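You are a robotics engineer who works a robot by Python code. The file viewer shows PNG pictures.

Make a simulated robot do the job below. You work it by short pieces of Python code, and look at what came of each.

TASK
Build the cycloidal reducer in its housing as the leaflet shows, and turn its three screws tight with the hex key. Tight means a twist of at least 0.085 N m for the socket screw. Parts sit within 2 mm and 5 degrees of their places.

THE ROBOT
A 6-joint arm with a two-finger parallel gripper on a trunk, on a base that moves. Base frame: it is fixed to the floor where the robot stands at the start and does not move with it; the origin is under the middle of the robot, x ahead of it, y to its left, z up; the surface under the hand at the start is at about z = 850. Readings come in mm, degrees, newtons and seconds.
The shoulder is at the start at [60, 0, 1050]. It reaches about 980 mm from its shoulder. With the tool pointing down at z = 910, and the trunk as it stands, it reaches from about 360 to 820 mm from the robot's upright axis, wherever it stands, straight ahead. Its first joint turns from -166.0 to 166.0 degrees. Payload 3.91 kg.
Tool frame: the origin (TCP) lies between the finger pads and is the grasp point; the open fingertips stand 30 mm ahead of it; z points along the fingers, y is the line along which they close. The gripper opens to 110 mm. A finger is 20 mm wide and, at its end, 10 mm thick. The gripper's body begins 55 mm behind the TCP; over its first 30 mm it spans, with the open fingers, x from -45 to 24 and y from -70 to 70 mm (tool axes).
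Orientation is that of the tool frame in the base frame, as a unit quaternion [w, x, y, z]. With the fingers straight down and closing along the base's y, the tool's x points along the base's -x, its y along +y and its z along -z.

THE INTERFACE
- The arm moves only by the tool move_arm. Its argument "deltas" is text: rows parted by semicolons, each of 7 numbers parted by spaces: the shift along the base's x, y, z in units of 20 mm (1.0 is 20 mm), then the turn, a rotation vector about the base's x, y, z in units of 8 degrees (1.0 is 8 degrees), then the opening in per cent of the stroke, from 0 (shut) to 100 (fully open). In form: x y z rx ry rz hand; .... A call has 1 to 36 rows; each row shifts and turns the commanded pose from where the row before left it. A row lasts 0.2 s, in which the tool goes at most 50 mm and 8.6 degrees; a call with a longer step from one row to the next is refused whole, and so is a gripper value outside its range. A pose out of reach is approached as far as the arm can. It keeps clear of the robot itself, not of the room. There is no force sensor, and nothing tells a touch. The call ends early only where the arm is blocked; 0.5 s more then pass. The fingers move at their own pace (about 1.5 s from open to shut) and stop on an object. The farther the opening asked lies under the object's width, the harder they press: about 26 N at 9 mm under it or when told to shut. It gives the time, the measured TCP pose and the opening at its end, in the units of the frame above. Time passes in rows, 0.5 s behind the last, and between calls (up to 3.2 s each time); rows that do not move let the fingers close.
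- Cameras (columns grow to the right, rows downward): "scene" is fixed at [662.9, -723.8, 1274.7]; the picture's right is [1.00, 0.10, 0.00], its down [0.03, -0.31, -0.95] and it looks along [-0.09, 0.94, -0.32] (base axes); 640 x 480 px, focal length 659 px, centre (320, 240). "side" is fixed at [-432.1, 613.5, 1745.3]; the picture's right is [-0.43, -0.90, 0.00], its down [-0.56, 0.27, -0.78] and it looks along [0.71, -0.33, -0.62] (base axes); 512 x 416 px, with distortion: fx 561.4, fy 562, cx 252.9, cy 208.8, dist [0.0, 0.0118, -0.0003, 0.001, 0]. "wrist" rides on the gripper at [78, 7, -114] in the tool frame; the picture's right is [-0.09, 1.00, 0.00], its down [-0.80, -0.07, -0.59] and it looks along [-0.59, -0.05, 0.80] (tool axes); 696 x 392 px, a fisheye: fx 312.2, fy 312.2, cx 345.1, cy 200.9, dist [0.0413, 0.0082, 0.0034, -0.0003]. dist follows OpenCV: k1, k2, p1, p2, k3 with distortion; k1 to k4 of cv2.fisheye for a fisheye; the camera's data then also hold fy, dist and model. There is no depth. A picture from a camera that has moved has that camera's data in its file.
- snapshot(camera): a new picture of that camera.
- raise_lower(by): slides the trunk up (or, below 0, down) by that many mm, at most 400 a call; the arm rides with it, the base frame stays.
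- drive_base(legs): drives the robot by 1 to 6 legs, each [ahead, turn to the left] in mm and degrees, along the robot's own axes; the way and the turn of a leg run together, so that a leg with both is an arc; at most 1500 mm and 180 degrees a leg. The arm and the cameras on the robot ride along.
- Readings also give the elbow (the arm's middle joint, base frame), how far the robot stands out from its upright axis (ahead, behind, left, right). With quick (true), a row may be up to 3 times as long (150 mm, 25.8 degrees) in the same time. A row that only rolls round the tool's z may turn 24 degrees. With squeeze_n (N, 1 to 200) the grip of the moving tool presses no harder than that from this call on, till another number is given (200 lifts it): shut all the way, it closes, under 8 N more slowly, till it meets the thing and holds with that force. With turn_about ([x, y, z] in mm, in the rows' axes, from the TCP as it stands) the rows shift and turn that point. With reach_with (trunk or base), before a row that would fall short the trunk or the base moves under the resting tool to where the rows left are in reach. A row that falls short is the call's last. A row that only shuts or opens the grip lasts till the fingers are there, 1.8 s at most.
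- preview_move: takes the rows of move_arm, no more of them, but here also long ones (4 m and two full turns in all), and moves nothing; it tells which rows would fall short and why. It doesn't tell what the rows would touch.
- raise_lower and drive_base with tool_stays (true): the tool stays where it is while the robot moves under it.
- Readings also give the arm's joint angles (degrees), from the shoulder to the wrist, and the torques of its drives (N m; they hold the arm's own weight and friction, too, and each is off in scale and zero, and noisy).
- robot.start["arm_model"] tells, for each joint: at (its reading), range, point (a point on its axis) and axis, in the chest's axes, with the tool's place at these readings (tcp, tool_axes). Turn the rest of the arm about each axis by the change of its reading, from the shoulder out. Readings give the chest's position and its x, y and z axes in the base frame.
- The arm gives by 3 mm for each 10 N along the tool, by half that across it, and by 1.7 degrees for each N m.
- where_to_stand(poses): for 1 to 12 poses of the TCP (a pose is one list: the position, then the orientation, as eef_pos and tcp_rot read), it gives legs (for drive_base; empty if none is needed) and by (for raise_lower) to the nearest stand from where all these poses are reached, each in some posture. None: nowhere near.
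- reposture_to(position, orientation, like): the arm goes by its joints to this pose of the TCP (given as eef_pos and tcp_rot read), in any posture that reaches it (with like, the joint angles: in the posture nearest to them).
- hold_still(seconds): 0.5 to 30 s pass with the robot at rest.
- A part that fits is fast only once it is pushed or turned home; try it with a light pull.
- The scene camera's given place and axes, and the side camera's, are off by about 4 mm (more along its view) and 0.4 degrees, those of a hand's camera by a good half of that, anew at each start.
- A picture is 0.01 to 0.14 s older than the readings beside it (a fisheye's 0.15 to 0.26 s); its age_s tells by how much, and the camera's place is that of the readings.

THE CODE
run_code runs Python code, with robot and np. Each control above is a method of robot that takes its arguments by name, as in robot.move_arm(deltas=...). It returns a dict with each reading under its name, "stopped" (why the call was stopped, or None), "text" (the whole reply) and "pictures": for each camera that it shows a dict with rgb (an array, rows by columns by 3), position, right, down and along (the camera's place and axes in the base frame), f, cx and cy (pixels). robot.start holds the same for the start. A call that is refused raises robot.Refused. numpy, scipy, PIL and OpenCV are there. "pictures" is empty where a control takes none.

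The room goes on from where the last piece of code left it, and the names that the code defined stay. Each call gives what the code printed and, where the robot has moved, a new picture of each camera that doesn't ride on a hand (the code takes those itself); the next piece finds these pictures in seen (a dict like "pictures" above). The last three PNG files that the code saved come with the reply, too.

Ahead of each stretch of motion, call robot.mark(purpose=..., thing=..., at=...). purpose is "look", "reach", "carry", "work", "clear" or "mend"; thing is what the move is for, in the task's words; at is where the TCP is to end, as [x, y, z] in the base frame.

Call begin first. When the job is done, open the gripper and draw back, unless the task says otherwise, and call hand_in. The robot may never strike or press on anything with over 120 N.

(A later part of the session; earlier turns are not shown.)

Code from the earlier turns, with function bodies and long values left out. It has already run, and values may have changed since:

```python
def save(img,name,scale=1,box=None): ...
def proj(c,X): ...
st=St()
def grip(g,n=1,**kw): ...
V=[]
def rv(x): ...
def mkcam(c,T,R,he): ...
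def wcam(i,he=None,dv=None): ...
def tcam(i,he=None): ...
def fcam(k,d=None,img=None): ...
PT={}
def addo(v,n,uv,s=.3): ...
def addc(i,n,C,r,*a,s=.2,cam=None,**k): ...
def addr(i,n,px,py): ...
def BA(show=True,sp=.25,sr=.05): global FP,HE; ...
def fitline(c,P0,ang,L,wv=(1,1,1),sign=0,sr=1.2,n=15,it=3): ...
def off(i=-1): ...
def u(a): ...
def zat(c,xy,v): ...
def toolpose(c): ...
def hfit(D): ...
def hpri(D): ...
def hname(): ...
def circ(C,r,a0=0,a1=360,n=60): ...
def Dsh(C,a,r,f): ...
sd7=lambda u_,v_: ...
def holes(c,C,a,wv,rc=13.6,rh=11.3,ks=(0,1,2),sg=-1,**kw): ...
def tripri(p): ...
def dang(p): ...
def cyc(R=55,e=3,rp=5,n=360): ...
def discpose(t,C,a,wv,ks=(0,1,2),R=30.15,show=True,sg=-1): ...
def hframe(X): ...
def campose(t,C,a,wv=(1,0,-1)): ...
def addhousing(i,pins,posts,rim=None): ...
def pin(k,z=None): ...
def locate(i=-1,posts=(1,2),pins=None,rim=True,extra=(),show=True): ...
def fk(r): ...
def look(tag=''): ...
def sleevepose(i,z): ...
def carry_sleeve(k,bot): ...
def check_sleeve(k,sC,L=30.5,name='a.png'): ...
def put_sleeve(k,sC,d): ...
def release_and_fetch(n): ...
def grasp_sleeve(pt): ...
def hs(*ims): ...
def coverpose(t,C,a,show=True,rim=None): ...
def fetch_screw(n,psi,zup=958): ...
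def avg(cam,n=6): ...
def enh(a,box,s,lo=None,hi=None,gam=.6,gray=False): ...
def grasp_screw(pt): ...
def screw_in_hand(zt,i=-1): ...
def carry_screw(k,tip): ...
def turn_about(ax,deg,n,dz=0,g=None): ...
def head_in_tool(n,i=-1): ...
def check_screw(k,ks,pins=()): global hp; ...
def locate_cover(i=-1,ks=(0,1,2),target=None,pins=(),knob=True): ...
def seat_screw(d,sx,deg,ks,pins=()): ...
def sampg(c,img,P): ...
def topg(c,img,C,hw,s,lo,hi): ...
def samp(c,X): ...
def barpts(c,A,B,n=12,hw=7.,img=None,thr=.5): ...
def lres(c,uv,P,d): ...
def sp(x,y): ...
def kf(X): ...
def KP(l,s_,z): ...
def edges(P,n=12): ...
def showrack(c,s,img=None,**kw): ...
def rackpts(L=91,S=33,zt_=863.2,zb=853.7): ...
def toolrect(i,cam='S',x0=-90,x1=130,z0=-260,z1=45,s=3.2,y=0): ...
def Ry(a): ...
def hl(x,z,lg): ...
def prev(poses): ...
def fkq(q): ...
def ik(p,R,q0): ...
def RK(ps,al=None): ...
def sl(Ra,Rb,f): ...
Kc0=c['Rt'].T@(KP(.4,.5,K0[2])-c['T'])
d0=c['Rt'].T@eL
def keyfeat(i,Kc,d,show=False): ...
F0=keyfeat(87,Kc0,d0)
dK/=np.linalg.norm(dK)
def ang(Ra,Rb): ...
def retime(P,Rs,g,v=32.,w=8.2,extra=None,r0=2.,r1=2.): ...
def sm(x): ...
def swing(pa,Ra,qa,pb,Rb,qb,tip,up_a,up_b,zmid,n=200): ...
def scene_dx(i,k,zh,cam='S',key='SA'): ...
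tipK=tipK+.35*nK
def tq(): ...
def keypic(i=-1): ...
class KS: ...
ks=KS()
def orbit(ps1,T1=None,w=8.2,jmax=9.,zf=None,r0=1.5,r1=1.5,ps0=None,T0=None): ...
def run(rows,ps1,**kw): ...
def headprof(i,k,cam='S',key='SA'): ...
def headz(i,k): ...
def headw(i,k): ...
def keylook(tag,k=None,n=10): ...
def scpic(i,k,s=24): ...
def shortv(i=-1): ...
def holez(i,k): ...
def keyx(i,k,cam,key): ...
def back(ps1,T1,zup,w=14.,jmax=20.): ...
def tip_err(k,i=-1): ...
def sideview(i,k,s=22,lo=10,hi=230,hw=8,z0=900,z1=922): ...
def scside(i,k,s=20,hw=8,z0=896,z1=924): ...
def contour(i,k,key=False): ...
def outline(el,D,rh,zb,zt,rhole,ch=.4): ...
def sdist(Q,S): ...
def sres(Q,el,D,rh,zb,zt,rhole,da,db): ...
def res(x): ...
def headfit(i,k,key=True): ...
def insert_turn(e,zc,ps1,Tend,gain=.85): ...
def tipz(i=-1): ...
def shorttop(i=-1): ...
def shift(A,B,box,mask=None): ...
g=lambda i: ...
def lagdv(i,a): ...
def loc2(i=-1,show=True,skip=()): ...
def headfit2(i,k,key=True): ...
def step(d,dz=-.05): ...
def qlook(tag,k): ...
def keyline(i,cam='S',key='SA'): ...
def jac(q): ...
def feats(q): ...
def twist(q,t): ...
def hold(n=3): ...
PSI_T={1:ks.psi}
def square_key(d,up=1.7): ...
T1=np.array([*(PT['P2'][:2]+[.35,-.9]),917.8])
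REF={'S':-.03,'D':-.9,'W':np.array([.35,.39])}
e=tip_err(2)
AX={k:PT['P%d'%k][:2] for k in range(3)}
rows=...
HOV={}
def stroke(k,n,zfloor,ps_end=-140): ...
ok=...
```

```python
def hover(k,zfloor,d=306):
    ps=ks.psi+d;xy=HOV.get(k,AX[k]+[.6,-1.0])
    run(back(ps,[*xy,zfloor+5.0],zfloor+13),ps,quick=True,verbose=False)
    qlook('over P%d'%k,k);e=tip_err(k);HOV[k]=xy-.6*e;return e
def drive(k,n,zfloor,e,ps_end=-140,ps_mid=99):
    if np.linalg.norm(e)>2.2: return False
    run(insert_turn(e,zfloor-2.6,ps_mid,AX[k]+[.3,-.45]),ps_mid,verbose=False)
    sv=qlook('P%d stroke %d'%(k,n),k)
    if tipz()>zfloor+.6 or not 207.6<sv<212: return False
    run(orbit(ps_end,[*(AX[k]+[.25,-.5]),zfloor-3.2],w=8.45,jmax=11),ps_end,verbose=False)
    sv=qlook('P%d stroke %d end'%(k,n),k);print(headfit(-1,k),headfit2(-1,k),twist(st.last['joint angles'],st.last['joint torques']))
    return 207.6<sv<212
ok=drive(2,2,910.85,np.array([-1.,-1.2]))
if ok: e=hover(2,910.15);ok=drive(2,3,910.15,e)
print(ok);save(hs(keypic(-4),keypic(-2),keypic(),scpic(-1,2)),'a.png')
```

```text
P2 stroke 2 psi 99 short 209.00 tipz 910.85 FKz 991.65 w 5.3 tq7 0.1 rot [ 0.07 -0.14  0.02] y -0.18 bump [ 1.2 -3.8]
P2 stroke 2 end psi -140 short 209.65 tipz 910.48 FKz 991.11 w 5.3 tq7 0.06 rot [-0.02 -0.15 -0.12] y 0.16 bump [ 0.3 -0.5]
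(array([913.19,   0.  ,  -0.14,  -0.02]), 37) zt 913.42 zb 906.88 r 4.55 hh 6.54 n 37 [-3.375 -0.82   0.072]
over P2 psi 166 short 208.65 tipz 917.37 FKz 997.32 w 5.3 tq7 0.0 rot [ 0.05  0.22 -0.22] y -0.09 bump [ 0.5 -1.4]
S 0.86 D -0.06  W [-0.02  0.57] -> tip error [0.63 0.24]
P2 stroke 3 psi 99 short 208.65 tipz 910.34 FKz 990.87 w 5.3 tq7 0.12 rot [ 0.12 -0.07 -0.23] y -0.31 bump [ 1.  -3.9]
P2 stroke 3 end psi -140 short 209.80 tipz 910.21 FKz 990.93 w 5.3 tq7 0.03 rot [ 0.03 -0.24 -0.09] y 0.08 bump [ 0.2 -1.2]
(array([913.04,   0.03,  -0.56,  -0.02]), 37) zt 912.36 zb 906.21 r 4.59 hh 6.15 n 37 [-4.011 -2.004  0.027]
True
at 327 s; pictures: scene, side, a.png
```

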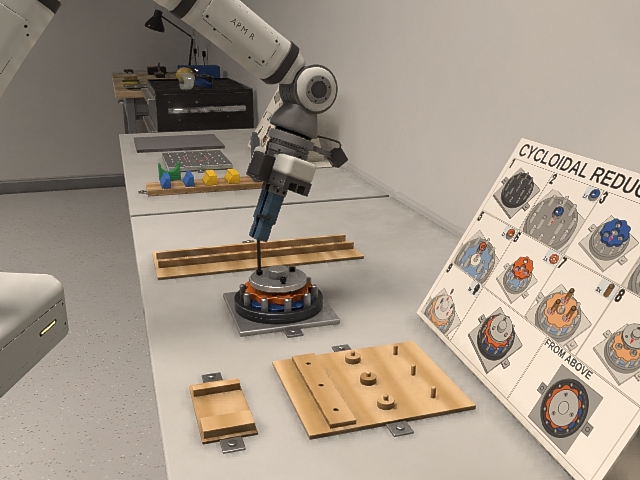

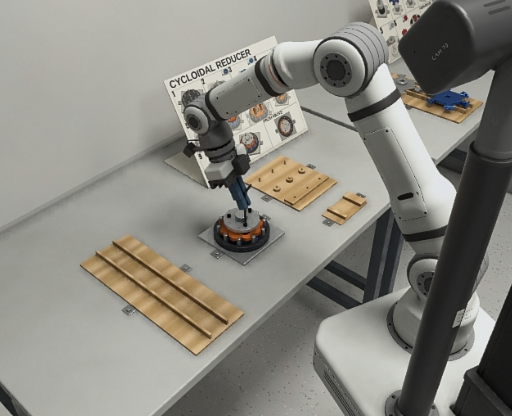

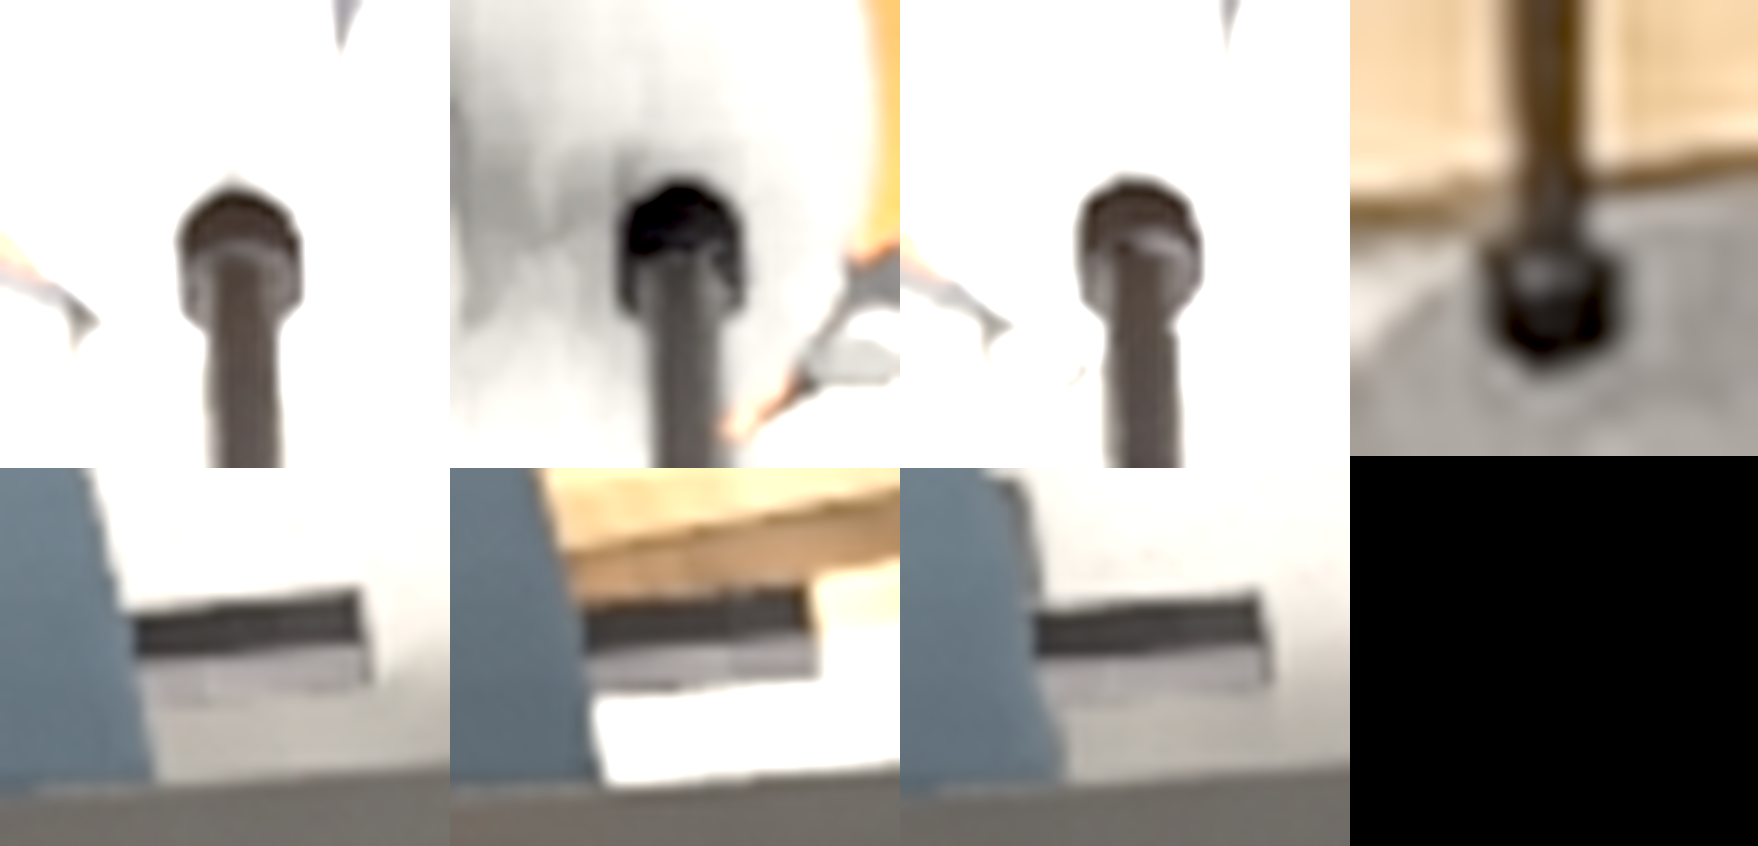

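```python
def drive(k,n,zfloor,e,ps_end=-140,ps_mid=99,press=3.):
    if np.linalg.norm(e)>2.2: return False
    run(insert_turn(e,zfloor-press,ps_mid,AX[k]+[.3,-.45]),ps_mid,verbose=False)
    sv=qlook('P%d stroke %d'%(k,n),k)
    if tipz()>zfloor+.7 or not 207.3<sv<212: return False
    run(orbit(ps_end,[*(AX[k]+[.55,-.3]),zfloor-press-.6],w=8.45,jmax=11),ps_end,verbose=False)
    sv=qlook('P%d stroke %d end'%(k,n),k);print(headfit(-1,k),headfit2(-1,k),twist(st.last['joint angles'],st.last['joint torques']))
    return 207.3<sv<212
e=hover(2,909.6);print(headfit2(-1,2));ok=drive(2,4,909.6,e)
if ok: e=hover(2,909.0);print(headfit2(-1,2),headfit2(-1,1,False))
print(ok);save(hs(keypic(-3),keypic(-2),keypic(),scpic(-1,2)),'a.png')
```

```text
over P2 psi 166 short 208.75 tipz 918.76 FKz 998.91 w 5.3 tq7 0.02 rot [-0.12  0.1  -0.16] y -0.12 bump [ 0.5 -2. ]
S -0.47 D 1.12  W [-0.37 -1.05] -> tip error [-0.28 -1.08]
zt 911.97 zb 906.07 r 4.62 hh 5.90 n 36
P2 stroke 4 psi 99 short 209.25 tipz 909.72 FKz 990.05 w 5.3 tq7 0.12 rot [ 0.45 -0.2  -0.38] y -0.29 bump [ 0.5 -1.9]
P2 stroke 4 end psi -140 short 209.75 tipz 909.93 FKz 990.12 w 5.3 tq7 0.08 rot [ 0.18 -0.43 -0.07] y 0.03 bump [ 0.3 -1.8]
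(array([913.04,   0.01,  -1.07,  -0.05]), 37) zt 911.29 zb 905.50 r 4.62 hh 5.79 n 37 [-3.673 -3.401  0.052]
over P2 psi 166 short 208.70 tipz 917.94 FKz 998.34 w 5.3 tq7 0.06 rot [-0.05  0.1  -0.01] y -0.12 bump [ 0.3 -2.6]
S -0.16 D 0.44  W [-0.26 -0.02] -> tip error [-0.17 -0.17]
zt 910.99 zb 905.26 r 4.63 hh 5.73 n 37 zt 910.66 zb 905.13 r 4.75 hh 5.53 n 31
True
at 350 s; pictures: scene, side, a.png
```

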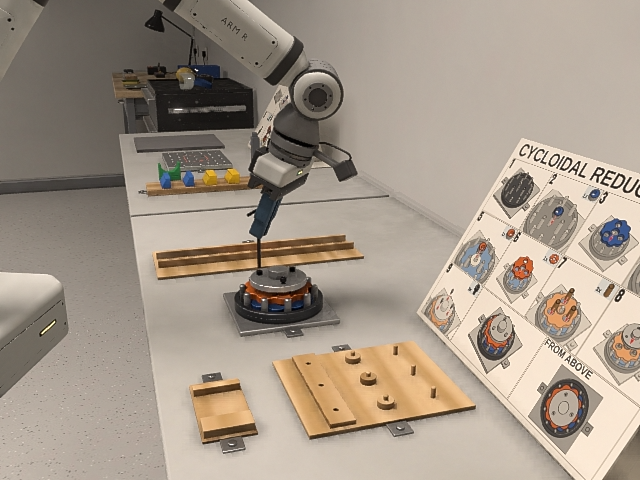

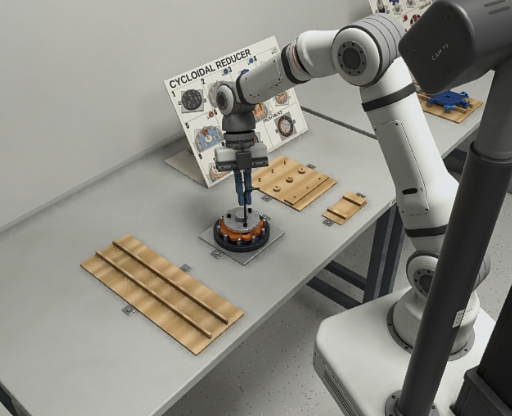

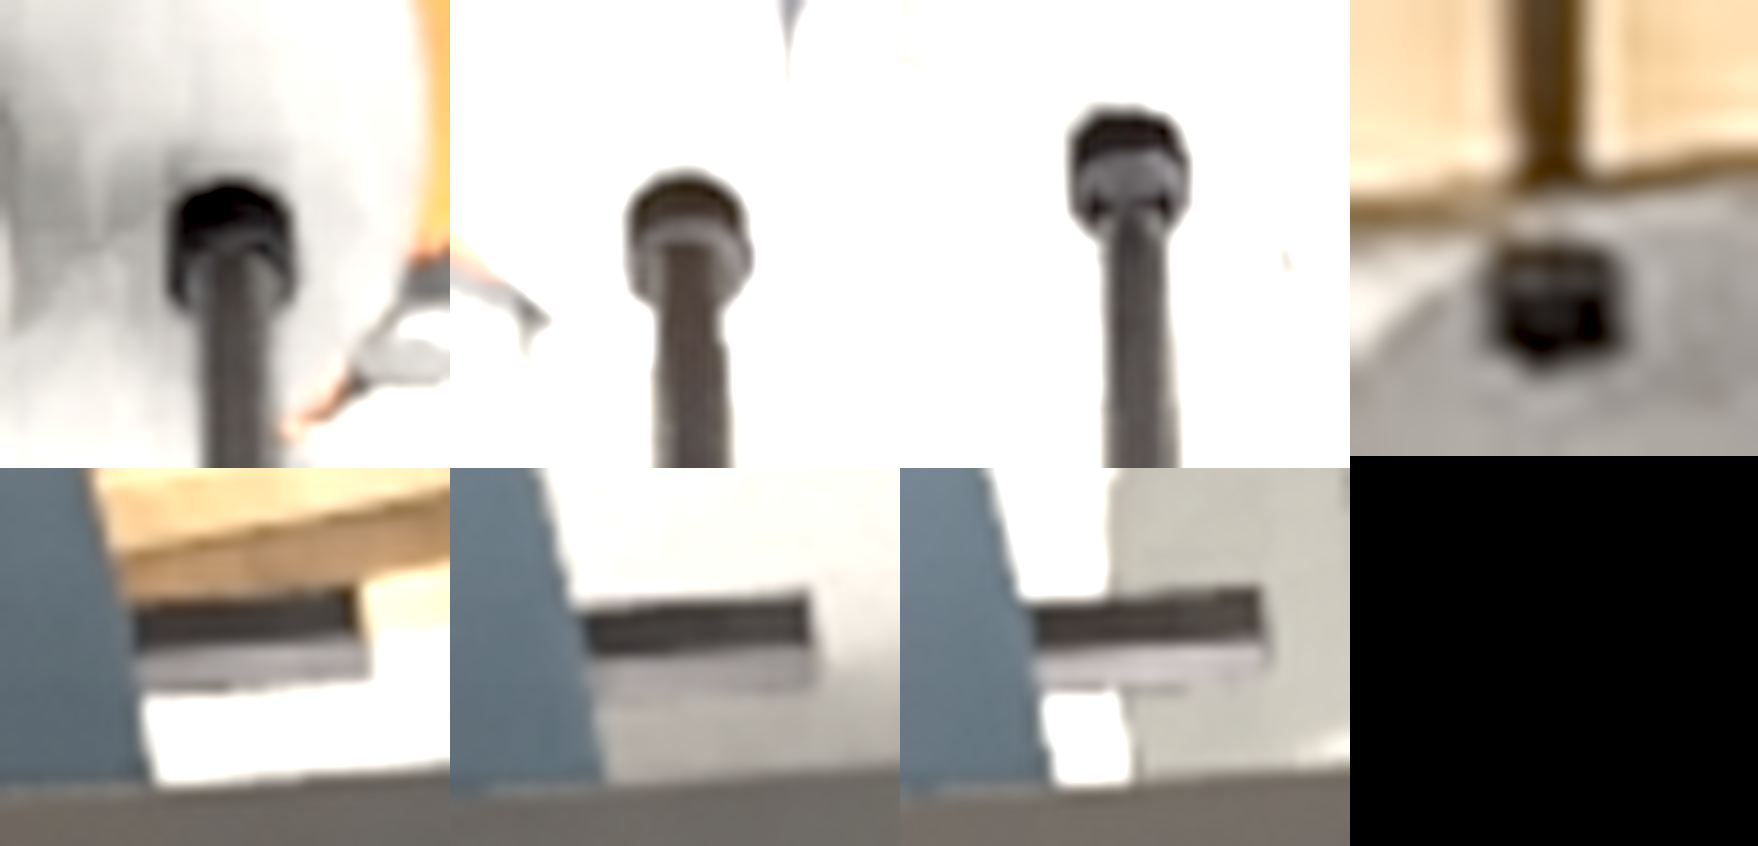

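```python
def finish(k,zfloor,e,ps_mid,d=15):
    rows=insert_turn(e,zfloor-3.3,ps_mid+40,AX[k]+[.3,-.45]);T=rows[-1][0]+rows[-1][1]@tipK
    T0=ks.T.copy();T1=np.array([*(T0[:2]-.85*e),zfloor-3.3]);T2=np.array([*(AX[k]+[.35,-.45]),zfloor-3.4]);ps0=ks.psi;R=RK(ps0);P=[];Rs=[];vs=[];Q=[];q=np.array([-21.0,26,0,105,0,55,21-ps0])
    for f in np.linspace(0,1,20,endpoint=False):
        T=T0+(T1-T0)*min(1,f*3.5);T[2]=T0[2]+(T1[2]+1-T0[2])*f;P.append(T-R@tipK);Rs.append(R);vs.append(2.4)
    for f in np.linspace(0,1,50):
        R=RK(ps0+(ps_mid-ps0)*f**1.5);T=T1+(T2-T1)*min(1,f*1.5)+[0,0,max(0,1-6*f)];P.append(T-R@tipK);Rs.append(R);vs.append(1.6)
    for p,R in zip(P,Rs): q=ik(p,R,q);Q.append(q)
    rows=retime(P,Rs,0,v=np.array(vs),w=8.4,extra=np.abs(np.diff(Q,axis=0)).max(1)/11,r0=1.5,r1=1.5);run(rows+rows[-1:],ps_mid,verbose=False)
    sv0=sv=qlook('P%d last stroke'%k,k);tw=twist(st.last['joint angles'],st.last['joint torques']);print(tw)
    if tipz()>zfloor+1.1 or sv<207.3: return
    while sv>207.3 and tw[2]<.15 and ks.psi-d>=-141:
        step(d,-.03);sv=qlook('P%d tighten'%k,k);tw=twist(st.last['joint angles'],st.last['joint torques']);print('   ',tw)
finish(2,909.1,e,45)
save(hs(keypic(-3),keypic(-2),keypic(),scpic(-1,2)),'a.png')
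```

```text
P2 last stroke psi 45 short 209.75 tipz 909.12 FKz 989.74 w 5.3 tq7 0.03 rot [ 0.22 -0.05 -0.12] y -0.0 bump [ 0.  -1.8]
[ 0.154  0.713 -0.006]
P2 tighten psi 30 short 209.80 tipz 908.53 FKz 988.93 w 5.3 tq7 0.04 rot [ 0.08 -0.18 -0.13] y -0.03 bump [ 0.2 -1.8]
    [-1.294  1.356 -0.028]
P2 tighten psi 15 short 209.80 tipz 909.26 FKz 989.74 w 5.3 tq7 0.04 rot [-0.07 -0.34  0.13] y 0.23 bump [-0.1 -1.7]
    [1.416 0.903 0.002]
P2 tighten psi 0 short 209.85 tipz 909.33 FKz 989.91 w 5.3 tq7 -0.02 rot [ 0.07 -0.2   0.13] y 0.36 bump [-0.3 -1.8]
    [ 1.453  0.132 -0.054]
P2 tighten psi -15 short 209.85 tipz 909.16 FKz 989.68 w 5.3 tq7 -0.02 rot [ 0.37 -0.19 -0.09] y 0.36 bump [ 0.1 -1.8]
    [ 2.518 -3.087  0.004]
P2 tighten psi -30 short 208.60 tipz 910.24 FKz 990.66 w 5.2 tq7 0.06 rot [ 0.14 -0.37  0.16] y 0.18 bump [ 0.2 -1.7]
    [ 0.086 -2.154  0.079]
P2 tighten psi -45 short 205.80 tipz 909.63 FKz 990.05 w 5.1 tq7 0.21 rot [-0.12 -0.31  0.25] y 0.11 bump [ 0.2 -1.6]
    [ 0.146 -1.261  0.218]
at 361 s; pictures: scene, side, a.png
```

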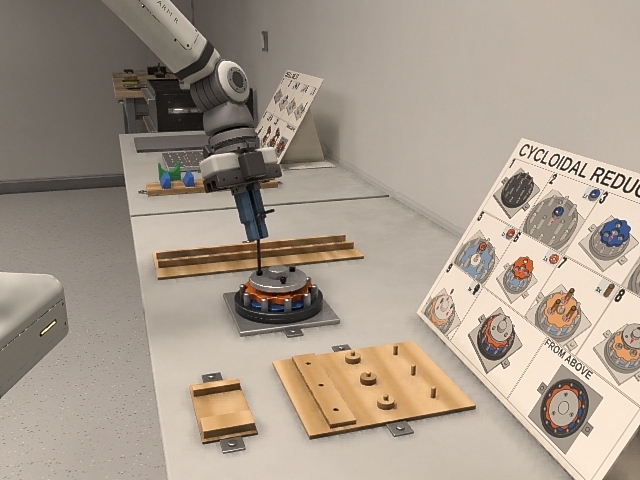

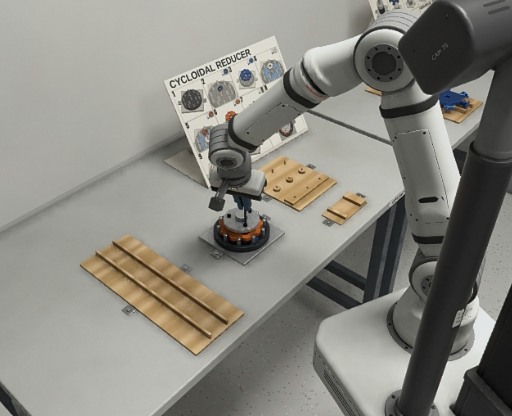

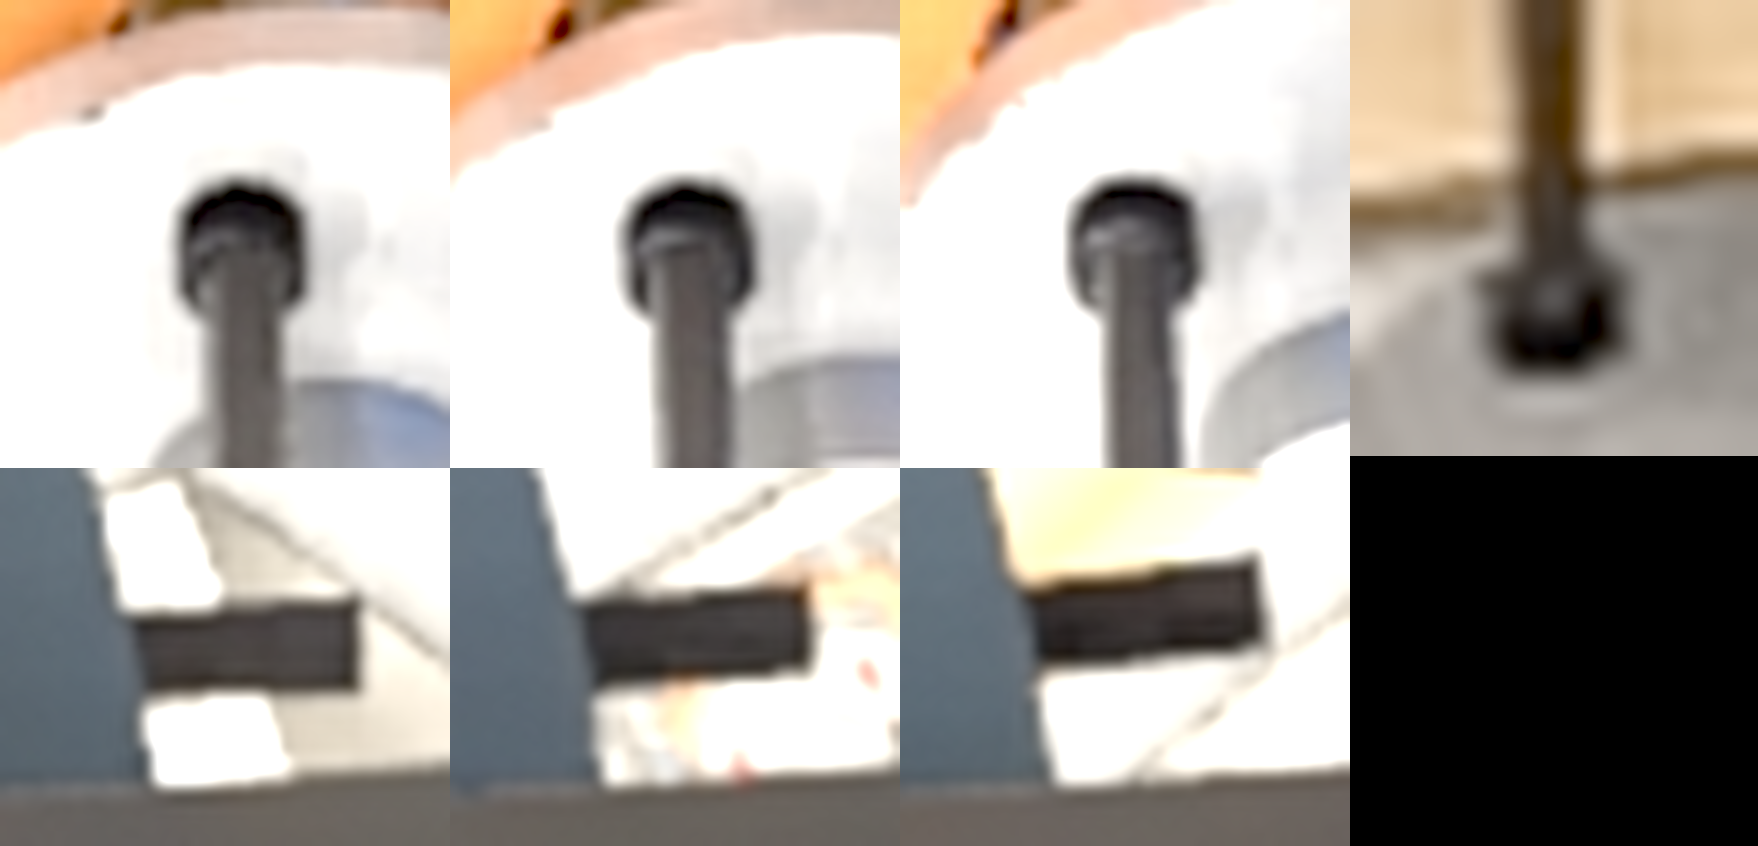

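```python
rs=hold(2);PSI_T[2]=ks.psi
```

```text
[0.1, 0.11] twist [-0.444 -1.541  0.118]
at 362 s; pictures: scene, side
```

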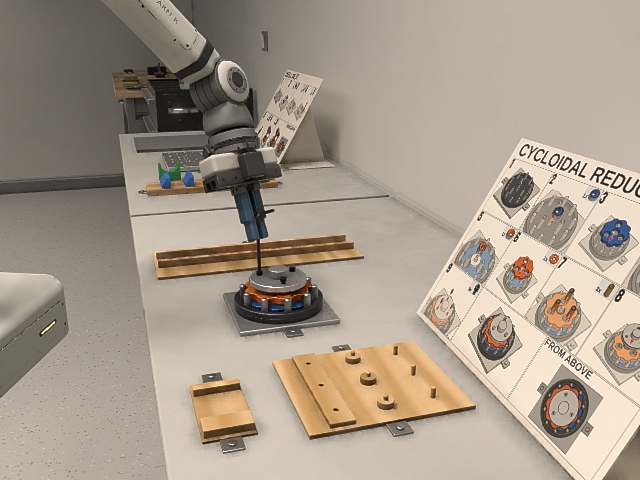

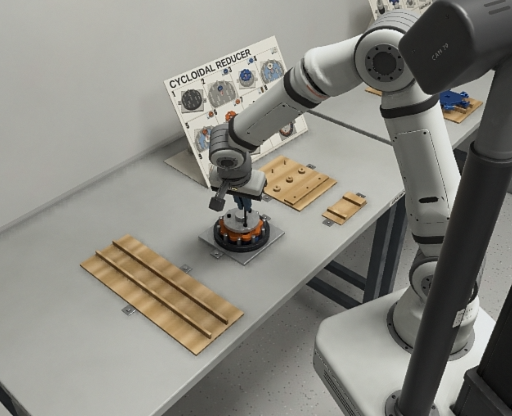

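```python
step(6,0);sv=qlook('P2 tighten',2);print(twist(st.last['joint angles'],st.last['joint torques']));rs=hold(2);PSI_T[2]=ks.psi
save(hs(keypic(-2),keypic(),enh(V[-1]['avg'],(325,120,365,232),7,0,170,.7)),'a.png')
```

```text
P2 tighten psi -51 short 204.40 tipz 909.11 FKz 989.40 w 5.0 tq7 0.22 rot [-0.18 -0.31  0.38] y -0.02 bump [-1.1 -1.4]
[-0.126 -1.573  0.236]
[0.24, 0.16] twist [-0.463 -1.323  0.217]
at 364 s; pictures: scene, side, a.png
```

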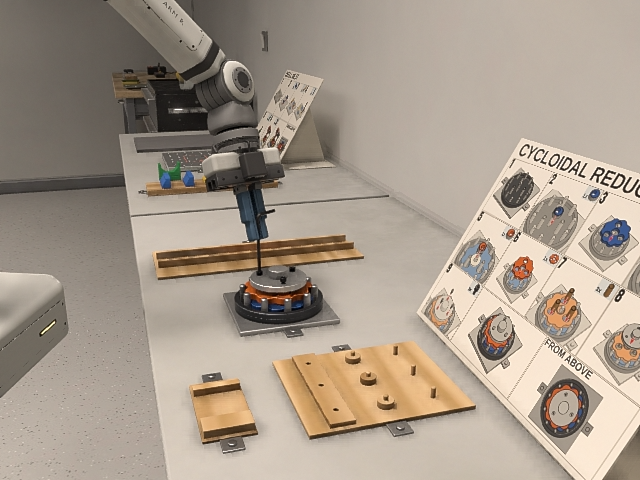

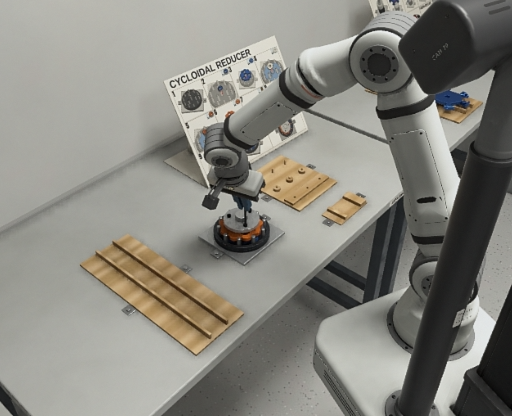

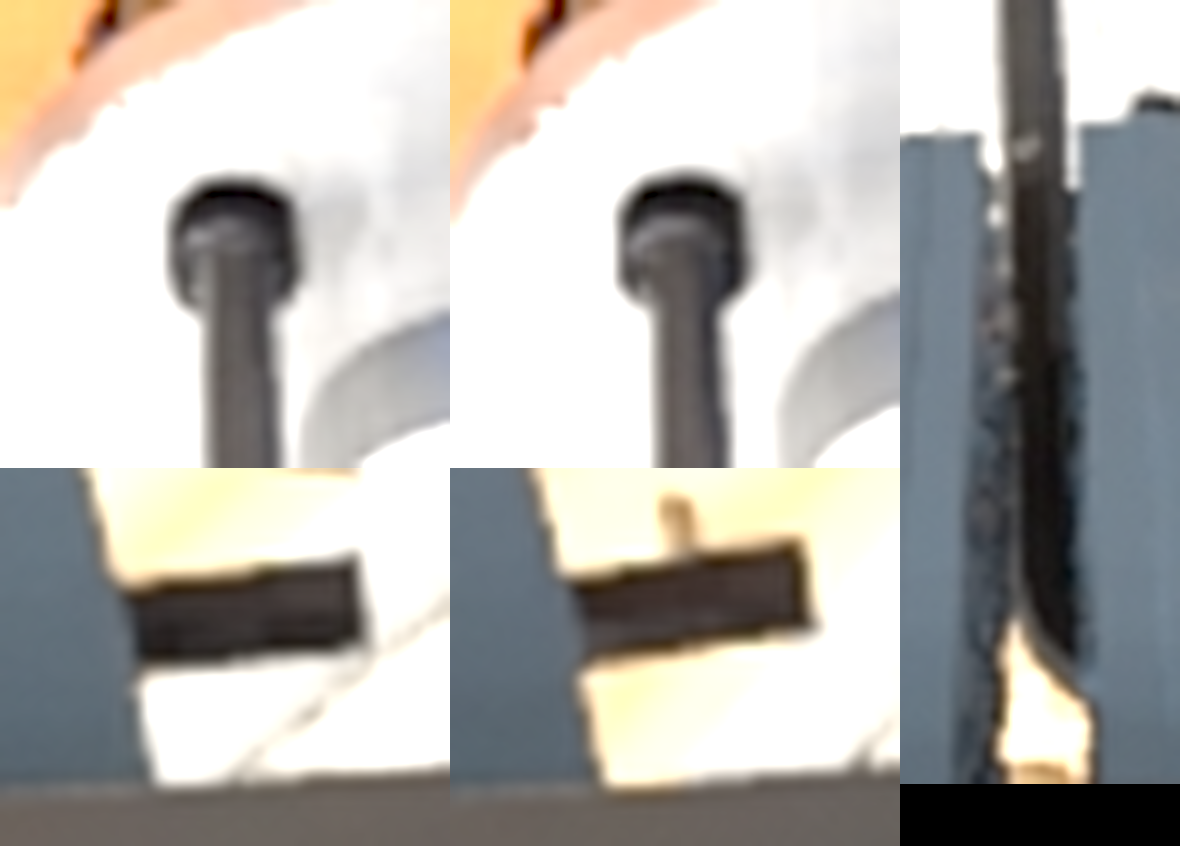

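```python
square_key(24,up=2.2)
sv=qlook('key squared',2)
T1=np.array([*(AX[0]+[.5,-.7]),917.6])
rows=back(185,T1,929);print([(np.round(p+R@tipK).tolist()) for p,R,g in rows][:26:2])
robot.mark(purpose='carry',thing='hex key to the third socket screw',at=list(rows[-1][0]))
if 208.5<sv<214:
    run(rows+rows[-1:],185,quick=True)
    c=keylook('over P0',0);REF={'S':.09,'D':-.07,'W':np.array([.35,.39])};e=tip_err(0);print(shorttop(),headfit(-1,0));scene_dx(-1,0,915);scene_dx(-1,0,915,'D','DA')
save(hs(keypic(-2),keypic(),scpic(-1,0),enh(V[-1]['avg'],(250,20,400,140),4,0,255,.8)),'a.png')
```

```text
t 366.0 pos [459.2, 211.1, 993.0] cmd [460.902 211.507 988.262] err [-1.702 -0.407  4.738] rot err [ 0.106  0.069 -0.124] psi -27.2 w 5.9 stopped None
   j [-36.9, 14.0, 0.0, 123.5, -35.1, 37.3, 91.4] tq [-0.43, -10.95, 0.85, -6.41, -0.06, 0.16, 0.03] chest [1.2, 1.0, 1049.0]
t 366.4 pos [459.3, 211.3, 992.9] cmd [460.902 211.507 988.262] err [-1.602 -0.207  4.638] rot err [ 0.106  0.069 -0.124] psi -27.2 w 5.1 stopped None
   j [-36.9, 14.0, 0.0, 123.5, -35.2, 37.3, 91.5] tq [0.11, -11.71, 0.84, -6.26, -0.01, 0.04, 0.05] chest [1.2, 1.1, 1048.9]
key squared psi -27 short 208.90 tipz 911.96 FKz 992.55 w 5.1 tq7 0.05 rot [ 0.13 -0.01 -0.12] y 0.4 bump [ 0.2 -0.8]
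[[471.0, 207.0, 909.0], [471.0, 207.0, 918.0], [471.0, 206.0, 929.0], [475.0, 203.0, 929.0], [479.0, 200.0, 929.0], [484.0, 196.0, 929.0], [493.0, 190.0, 929.0], [501.0, 184.0, 929.0], [508.0, 179.0, 929.0], [513.0, 176.0, 929.0], [513.0, 175.0, 922.0], [513.0, 175.0, 918.0]]
t 371.3 pos [523.5, 175.5, 1002.0] cmd [523.649 176.424 998.142] err [-0.149 -0.924  3.858] rot err [-0.061  0.21  -0.078] psi -175.1 w 5.1 stopped None
   j [-18.6, 32.3, 0.0, 92.0, 5.4, 78.4, -168.5] tq [0.12, -19.14, 0.76, -7.43, 0.32, 0.37, 0.09] chest [1.4, 1.2, 1048.9]
view 143 over P0 T [ 522.285  175.896 1001.894] T-cmd [-1.364 -0.527  3.752] rot-cmd [-0.054  0.174 -0.037] age 0.213
tip [510.74 175.15 922.4 ] tip-cmd [-1.97 -0.32  4.8 ] dv [-0.32  0.27  1.  ] tip-axis [-1.47 -1.02] | y -0.1 bump [ 0.44 -2.59] w 5.1 head [908.21 915.39]
S -1.63 D 1.27  W [-1.82 -1.41] -> tip error [-1.46 -1.15]
208.6 (array([915.27,   0.54,  -0.44,  -0.08]), 37)
right dir [ 0.99  0.16 -0.  ] key - model [ 0.28  0.2   0.16  0.19  0.06 -0.1  -0.   -0.    0.03 -0.03 -0.13 -0.21 -0.25] mean -0.00 model tip - axis -1.62 head - axis [[-0.36 -0.33 -0.28 -0.28]
 [ 9.82  9.15  9.12  9.13]]
right dir [-0.42 -0.91  0.  ] key - model [-0.24 -0.37 -0.36 -0.33 -0.36 -0.36 -0.34 -0.33 -0.31 -0.3  -0.27 -0.32 -0.41] mean -0.33 model tip - axis 1.54 head - axis [[-0.   -0.01 -0.03 -0.04]
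 [ 9.17  9.21  9.09  8.79]]
at 371 s; pictures: scene, side, a.png
```

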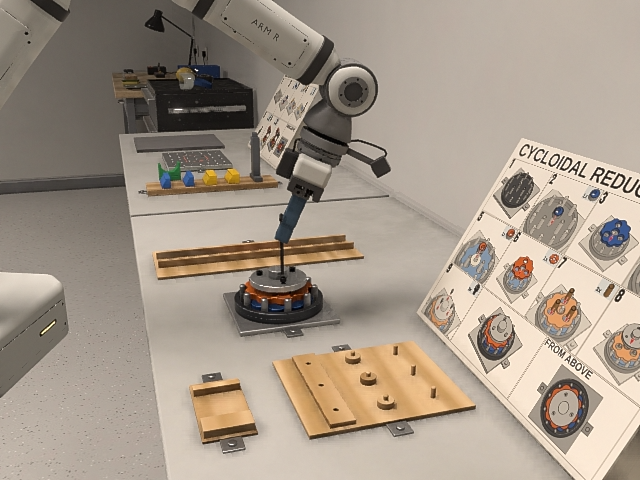

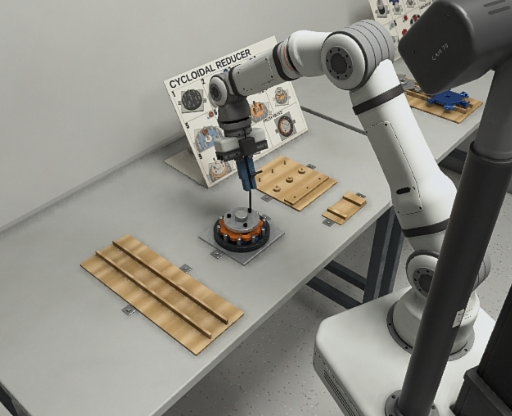

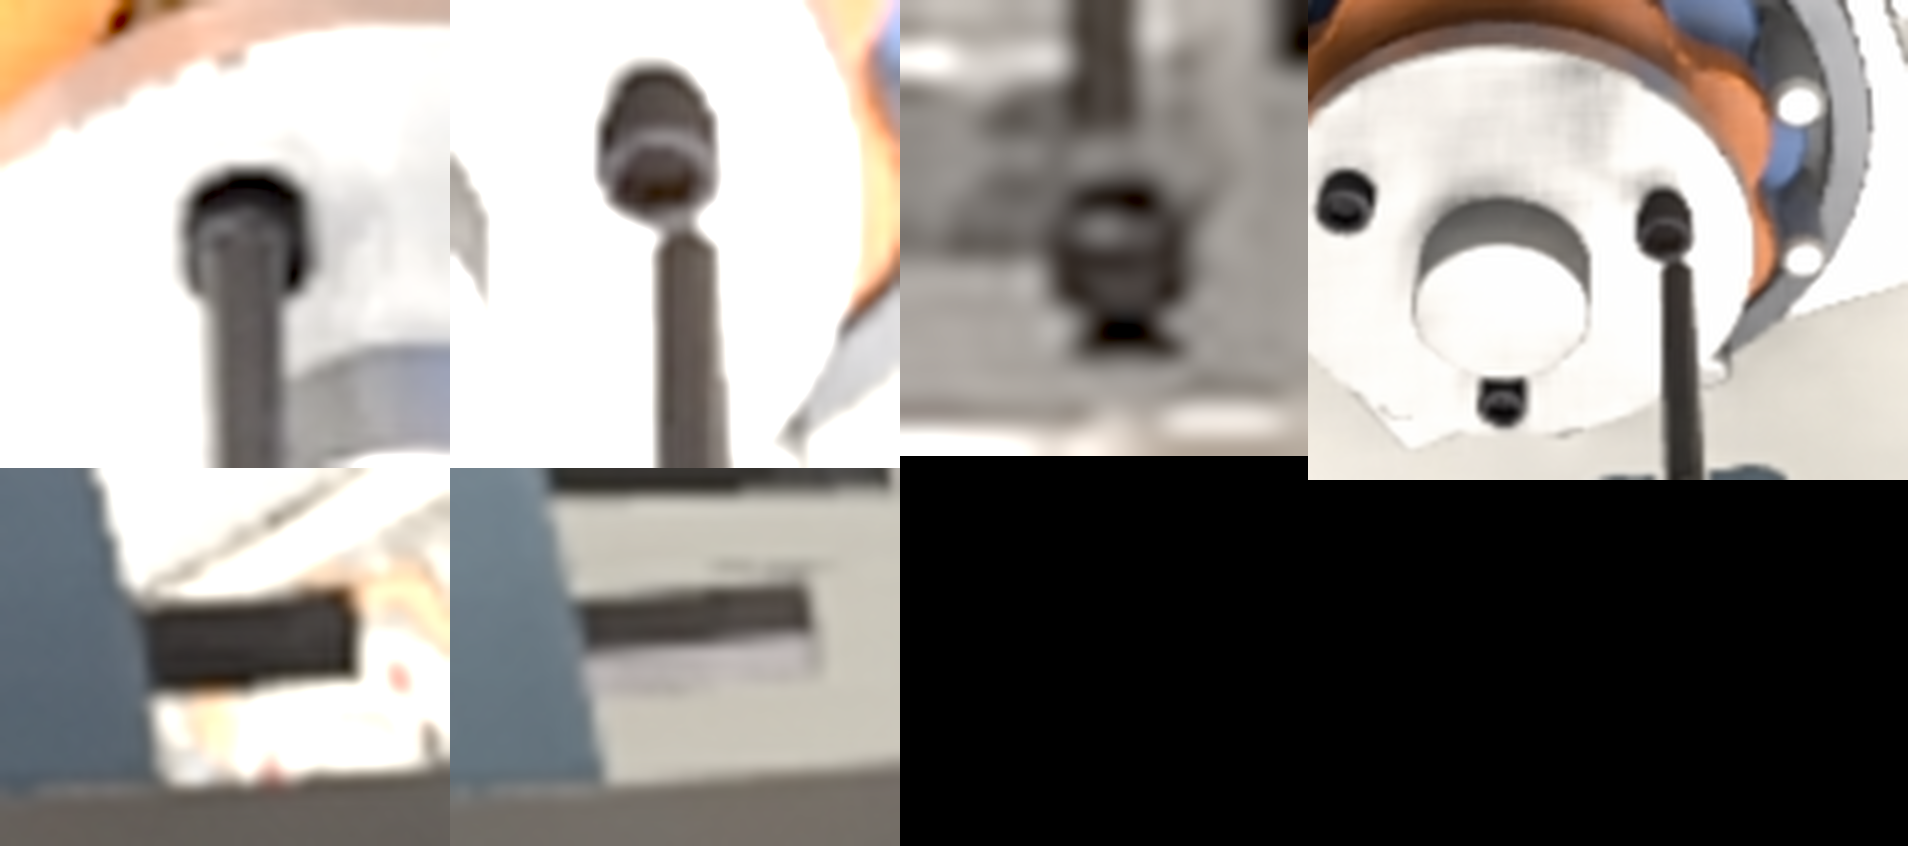

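```python
f=V[-1]['kf'];print(f['end'],f['endpx'],F0['end'],F0['endpx'])
t=tcam(-1);n0=np.array([d0[2],0,-d0[0]])
for nm,P_ in(('bump',Kc0+49.3*d0+2.5*n0),('tip',Kc0+92.1*d0+2.3*n0)): print(nm,'px per mm slide',np.round(proj(t,P_+d0)[0]-proj(t,P_)[0],2),'per mm n',np.round(proj(t,P_+n0)[0]-proj(t,P_)[0],2))
for i in range(110,len(V)):
    if 'over' in V[i]['tag'] or 'squared' in V[i]['tag']: print(i,V[i]['tag'],np.round(toolpose(V[i])[0]-V[i]['cp'],1))
print(st.last['text'])
```

```text
84.0 [341.5   97.51] 95.7 [340.9   85.67]
bump px per mm slide [-0.07 -1.37] per mm n [-0.16 -1.25]
tip px per mm slide [-0.05 -0.99] per mm n [-0.14 -1.24]
110 over P1 again [-1.2  1.4  1.5]
120 key squared [-0.5  0.1  1.1]
121 over P2 [-1.3  0.7  1.1]
124 over P2 [-1.8 -0.1  1.6]
127 over P2 [-1.1  0.   1.6]
130 over P2 [-1.2 -0.8  3.8]
133 over P2 [-1.6 -0.2  3.8]
142 key squared [-1.5 -0.1  4.3]
143 over P0 [-1.4 -0.5  3.8]
time_s: 371.3
eef_pos: [523.5, 175.5, 1002.0]
tcp_rot: [0.009, 0.979, 0.042, -0.201]
gripper_width: 5.1
joint angles: [-18.6, 32.3, 0.0, 92.0, 5.4, 78.4, -168.5]
joint torques: [0.12, -19.14, 0.76, -7.43, 0.32, 0.37, 0.09]
elbow: [294.0, 76.2, 1367.9]
joints allow a turn about the tool's z of: [340.0, 0.0]
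trunk travel left (down, up): [-475.0, 135.0]
robot x, y, heading: [-2.5, 0.5, -0.1]
stands out: [667.0, 260.0, 263.0, 263.0]
chest position: [1.4, 1.2, 1048.9]
chest axes: [[1.0, 0.0, -0.0003], [0.0, 1.0, -0.0002], [0.0003, 0.0002, 1.0]]
at 371 s; pictures: none, as the robot has not moved
```

```python
tipK=tipK+1.6*dK
def rebase(thr=.9):
    d=toolpose(V[-1])[0]-st.p-np.array([-.2,.55,-.1]);d[np.abs(d)<thr]=0
    if d.any(): print('aim corrected by',np.round(d,2))
    st.p=st.p+d;ks.T=st.p+st.R@tipK
rebase();print(ks.T)
REF={'S':-.02,'D':-.3,'W':np.array([.35,.39])};e=tip_err(0)
def hover(k,zfloor,d=306):
    ps=ks.psi+d;xy=HOV.get(k,AX[k]+[.5,-.8])
    rows=back(ps,[*xy,zfloor+5.6],zfloor+13);run(rows+rows[-1:],ps,quick=True,verbose=False)
    qlook('over P%d'%k,k);print('off',np.round(toolpose(V[-1])[0]-st.p,2));e=tip_err(k);HOV[k]=xy-.6*e;rebase(1.2);return e
robot.mark(purpose='work',thing='turn the third socket screw with the hex key',at=list(st.p+[0,0,-11]))
ok=drive(0,1,911.8,e,ps_end=-137,press=2.6);print(ok)
save(hs(keypic(-3),keypic(-2),keypic(),scpic(-1,0)),'a.png')
```

```text
aim corrected by [-1.16 -1.08  3.85]
[511.542 174.389 919.852]
S -1.55 D 1.51  W [-1.82 -1.41] -> tip error [-1.41 -1.24]
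P0 stroke 1 psi 99 short 208.65 tipz 910.82 FKz 992.77 w 5.1 tq7 0.04 rot [ 0.15 -0.08 -0.12] y 0.09 bump [ 0.2 -1.4]
P0 stroke 1 end psi -137 short 208.50 tipz 910.45 FKz 992.68 w 5.1 tq7 0.03 rot [-0.08  0.13 -0.08] y 0.04 bump [ 0.3 -1.3]
(array([914.59,  -0.14,  -0.36,  -0.09]), 37) zt 914.11 zb 906.68 r 4.50 hh 7.43 n 37 [-0.733 -0.436  0.007]
True
at 383 s; pictures: scene, side, a.png
```

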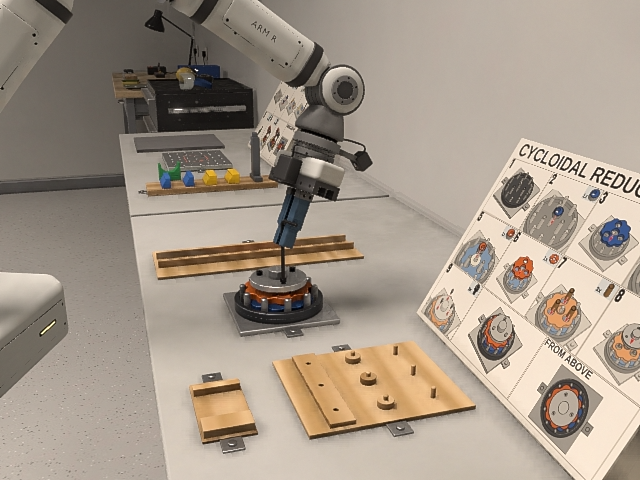

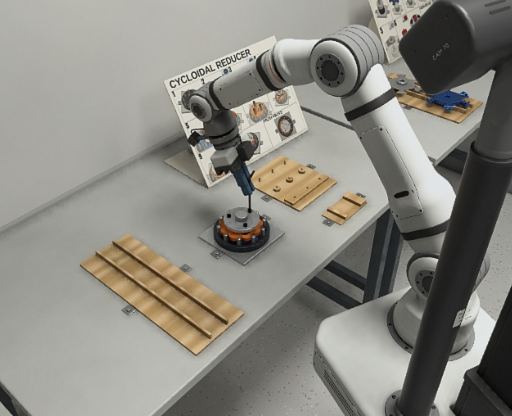

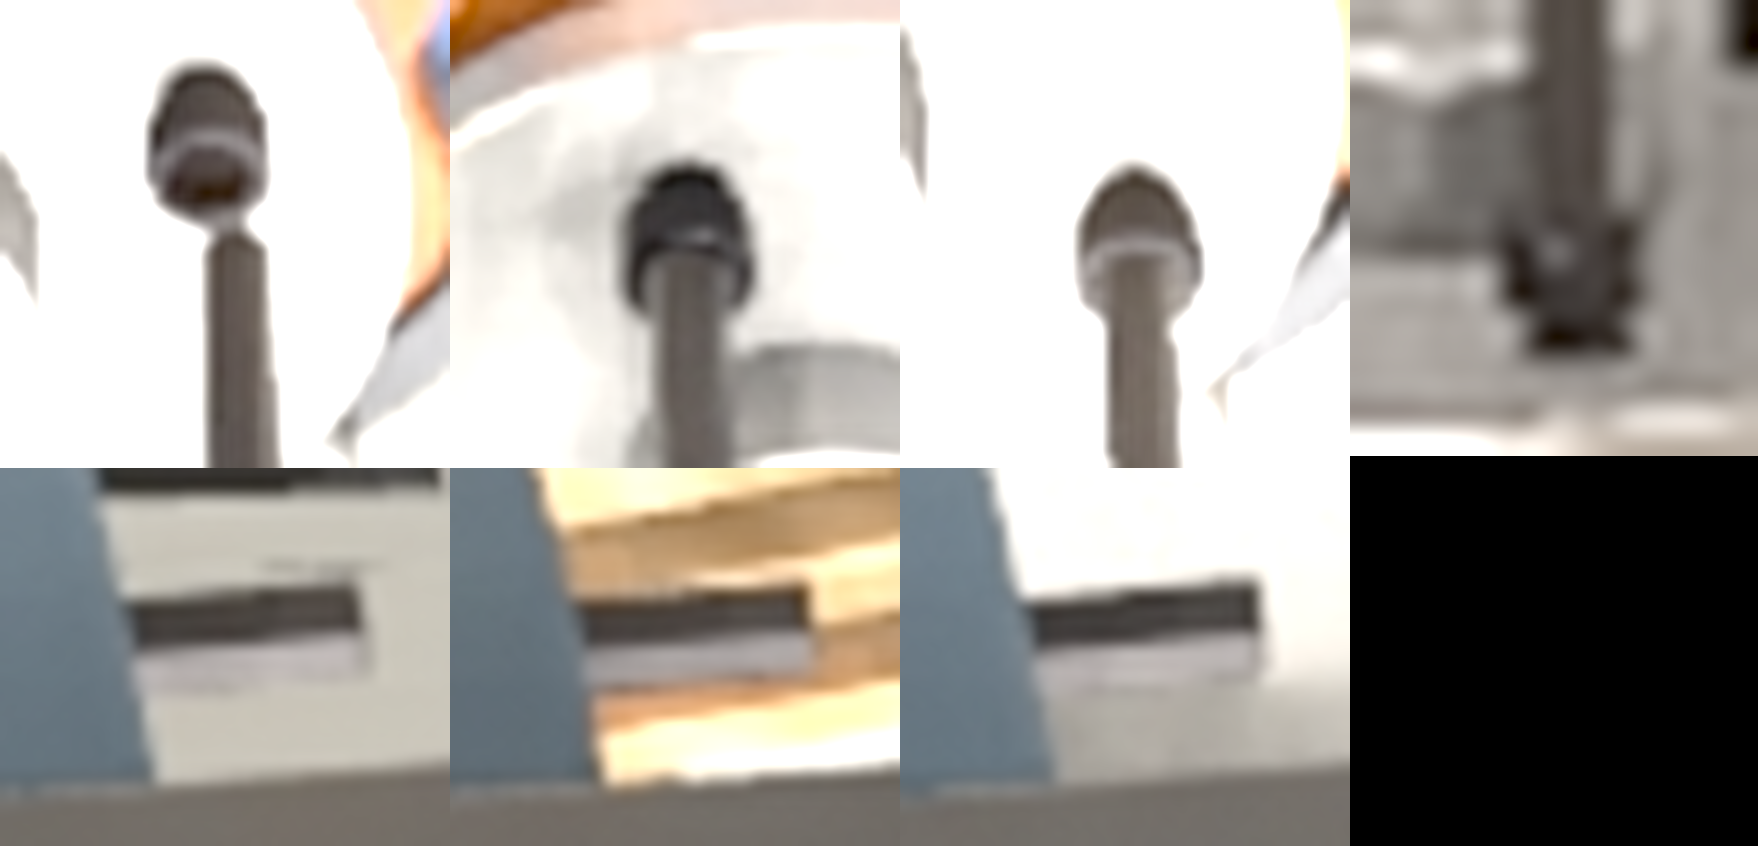

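```python
def drive(k,n,zfloor,e,ps_end=-137,ps_mid=99,press=2.3):
    if np.linalg.norm(e)>2.2: return False
    run(insert_turn(e,zfloor-press,ps_mid,AX[k]+[.3,-.45]),ps_mid,verbose=False)
    sv=qlook('P%d stroke %d'%(k,n),k)
    if tipz()>zfloor+.8 or not 206.8<sv<212: return False
    run(orbit(ps_end,[*(AX[k]+[.45,-.35]),zfloor-press-.6],w=8.45,jmax=11),ps_end,verbose=False)
    sv=qlook('P%d stroke %d end'%(k,n),k);print(headfit(-1,k),headfit2(-1,k),twist(st.last['joint angles'],st.last['joint torques']))
    return 206.8<sv<212
for n,zf in((2,910.3),(3,909.6),(4,908.95)):
    e=hover(0,zf);ok=drive(0,n,zf,e)
    if not ok: break
print(ok);save(hs(keypic(-4),keypic(-2),keypic(),scpic(-1,0)),'a.png')
```

```text
over P0 psi 169 short 207.65 tipz 916.04 FKz 998.02 w 5.1 tq7 0.1 rot [-0.11  0.11  0.04] y -0.1 bump [ 0.6 -2.1]
off [ 0.9   0.2  -0.02]
S 1.38 D 0.06  W [ 0.88 -0.66] -> tip error [ 1.4  -0.71]
P0 stroke 2 psi 99 short 208.40 tipz 910.46 FKz 992.86 w 5.1 tq7 0.0 rot [ 0.1   0.02 -0.1 ] y -0.09 bump [ 0.5 -2.1]
P0 stroke 2 end psi -137 short 208.35 tipz 909.70 FKz 991.90 w 5.1 tq7 0.09 rot [-0.06  0.03 -0.07] y 0.08 bump [ 0.4 -1.8]
(array([913.65,  -0.16,  -0.37,  -0.04]), 37) zt 913.36 zb 906.61 r 4.53 hh 6.74 n 37 [-1.032 -1.082  0.066]
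over P0 psi 169 short 207.40 tipz 916.65 FKz 998.46 w 5.1 tq7 0.08 rot [ 0.11  0.07 -0.1 ] y -0.12 bump [ 0.4 -2.7]
off [0.41 0.19 1.12]
S 0.45 D -0.35  W [-0.03  0.28] -> tip error [0.34 0.24]
aim corrected by [0.   0.   1.22]
P0 stroke 3 psi 99 short 208.50 tipz 909.91 FKz 992.25 w 5.1 tq7 0.05 rot [ 0.27 -0.12  0.22] y 0.0 bump [ 0.5 -2.5]
P0 stroke 3 end psi -137 short 208.55 tipz 908.88 FKz 990.62 w 5.1 tq7 0.08 rot [-0.14  0.36  0.03] y -0.15 bump [ 0.5 -2.5]
(array([912.97,   0.04,  -0.6 ,  -0.06]), 37) zt 912.20 zb 906.11 r 4.54 hh 6.09 n 37 [ 1.592 -0.328  0.026]
over P0 psi 169 short 208.35 tipz 915.31 FKz 997.37 w 5.1 tq7 0.04 rot [-0.08 -0.02  0.07] y -0.12 bump [ 0.2 -2.7]
off [-0.65  0.6   0.68]
S 0.05 D 0.10  W [-0.14  0.12] -> tip error [-0.01  0.03]
P0 stroke 4 psi 99 short 208.65 tipz 908.82 FKz 990.79 w 5.1 tq7 -0.01 rot [0.22 0.12 0.17] y -0.02 bump [ 0.2 -2.6]
P0 stroke 4 end psi -137 short 208.55 tipz 908.47 FKz 990.58 w 5.1 tq7 0.11 rot [-0.28  0.09  0.03] y -0.29 bump [ 0.7 -4.2]
(array([912.98,  -0.05,  -0.92,  -0.08]), 37) zt 911.76 zb 905.56 r 4.53 hh 6.19 n 37 [ 1.51  -2.151  0.029]
True
at 436 s; pictures: scene, side, a.png
```

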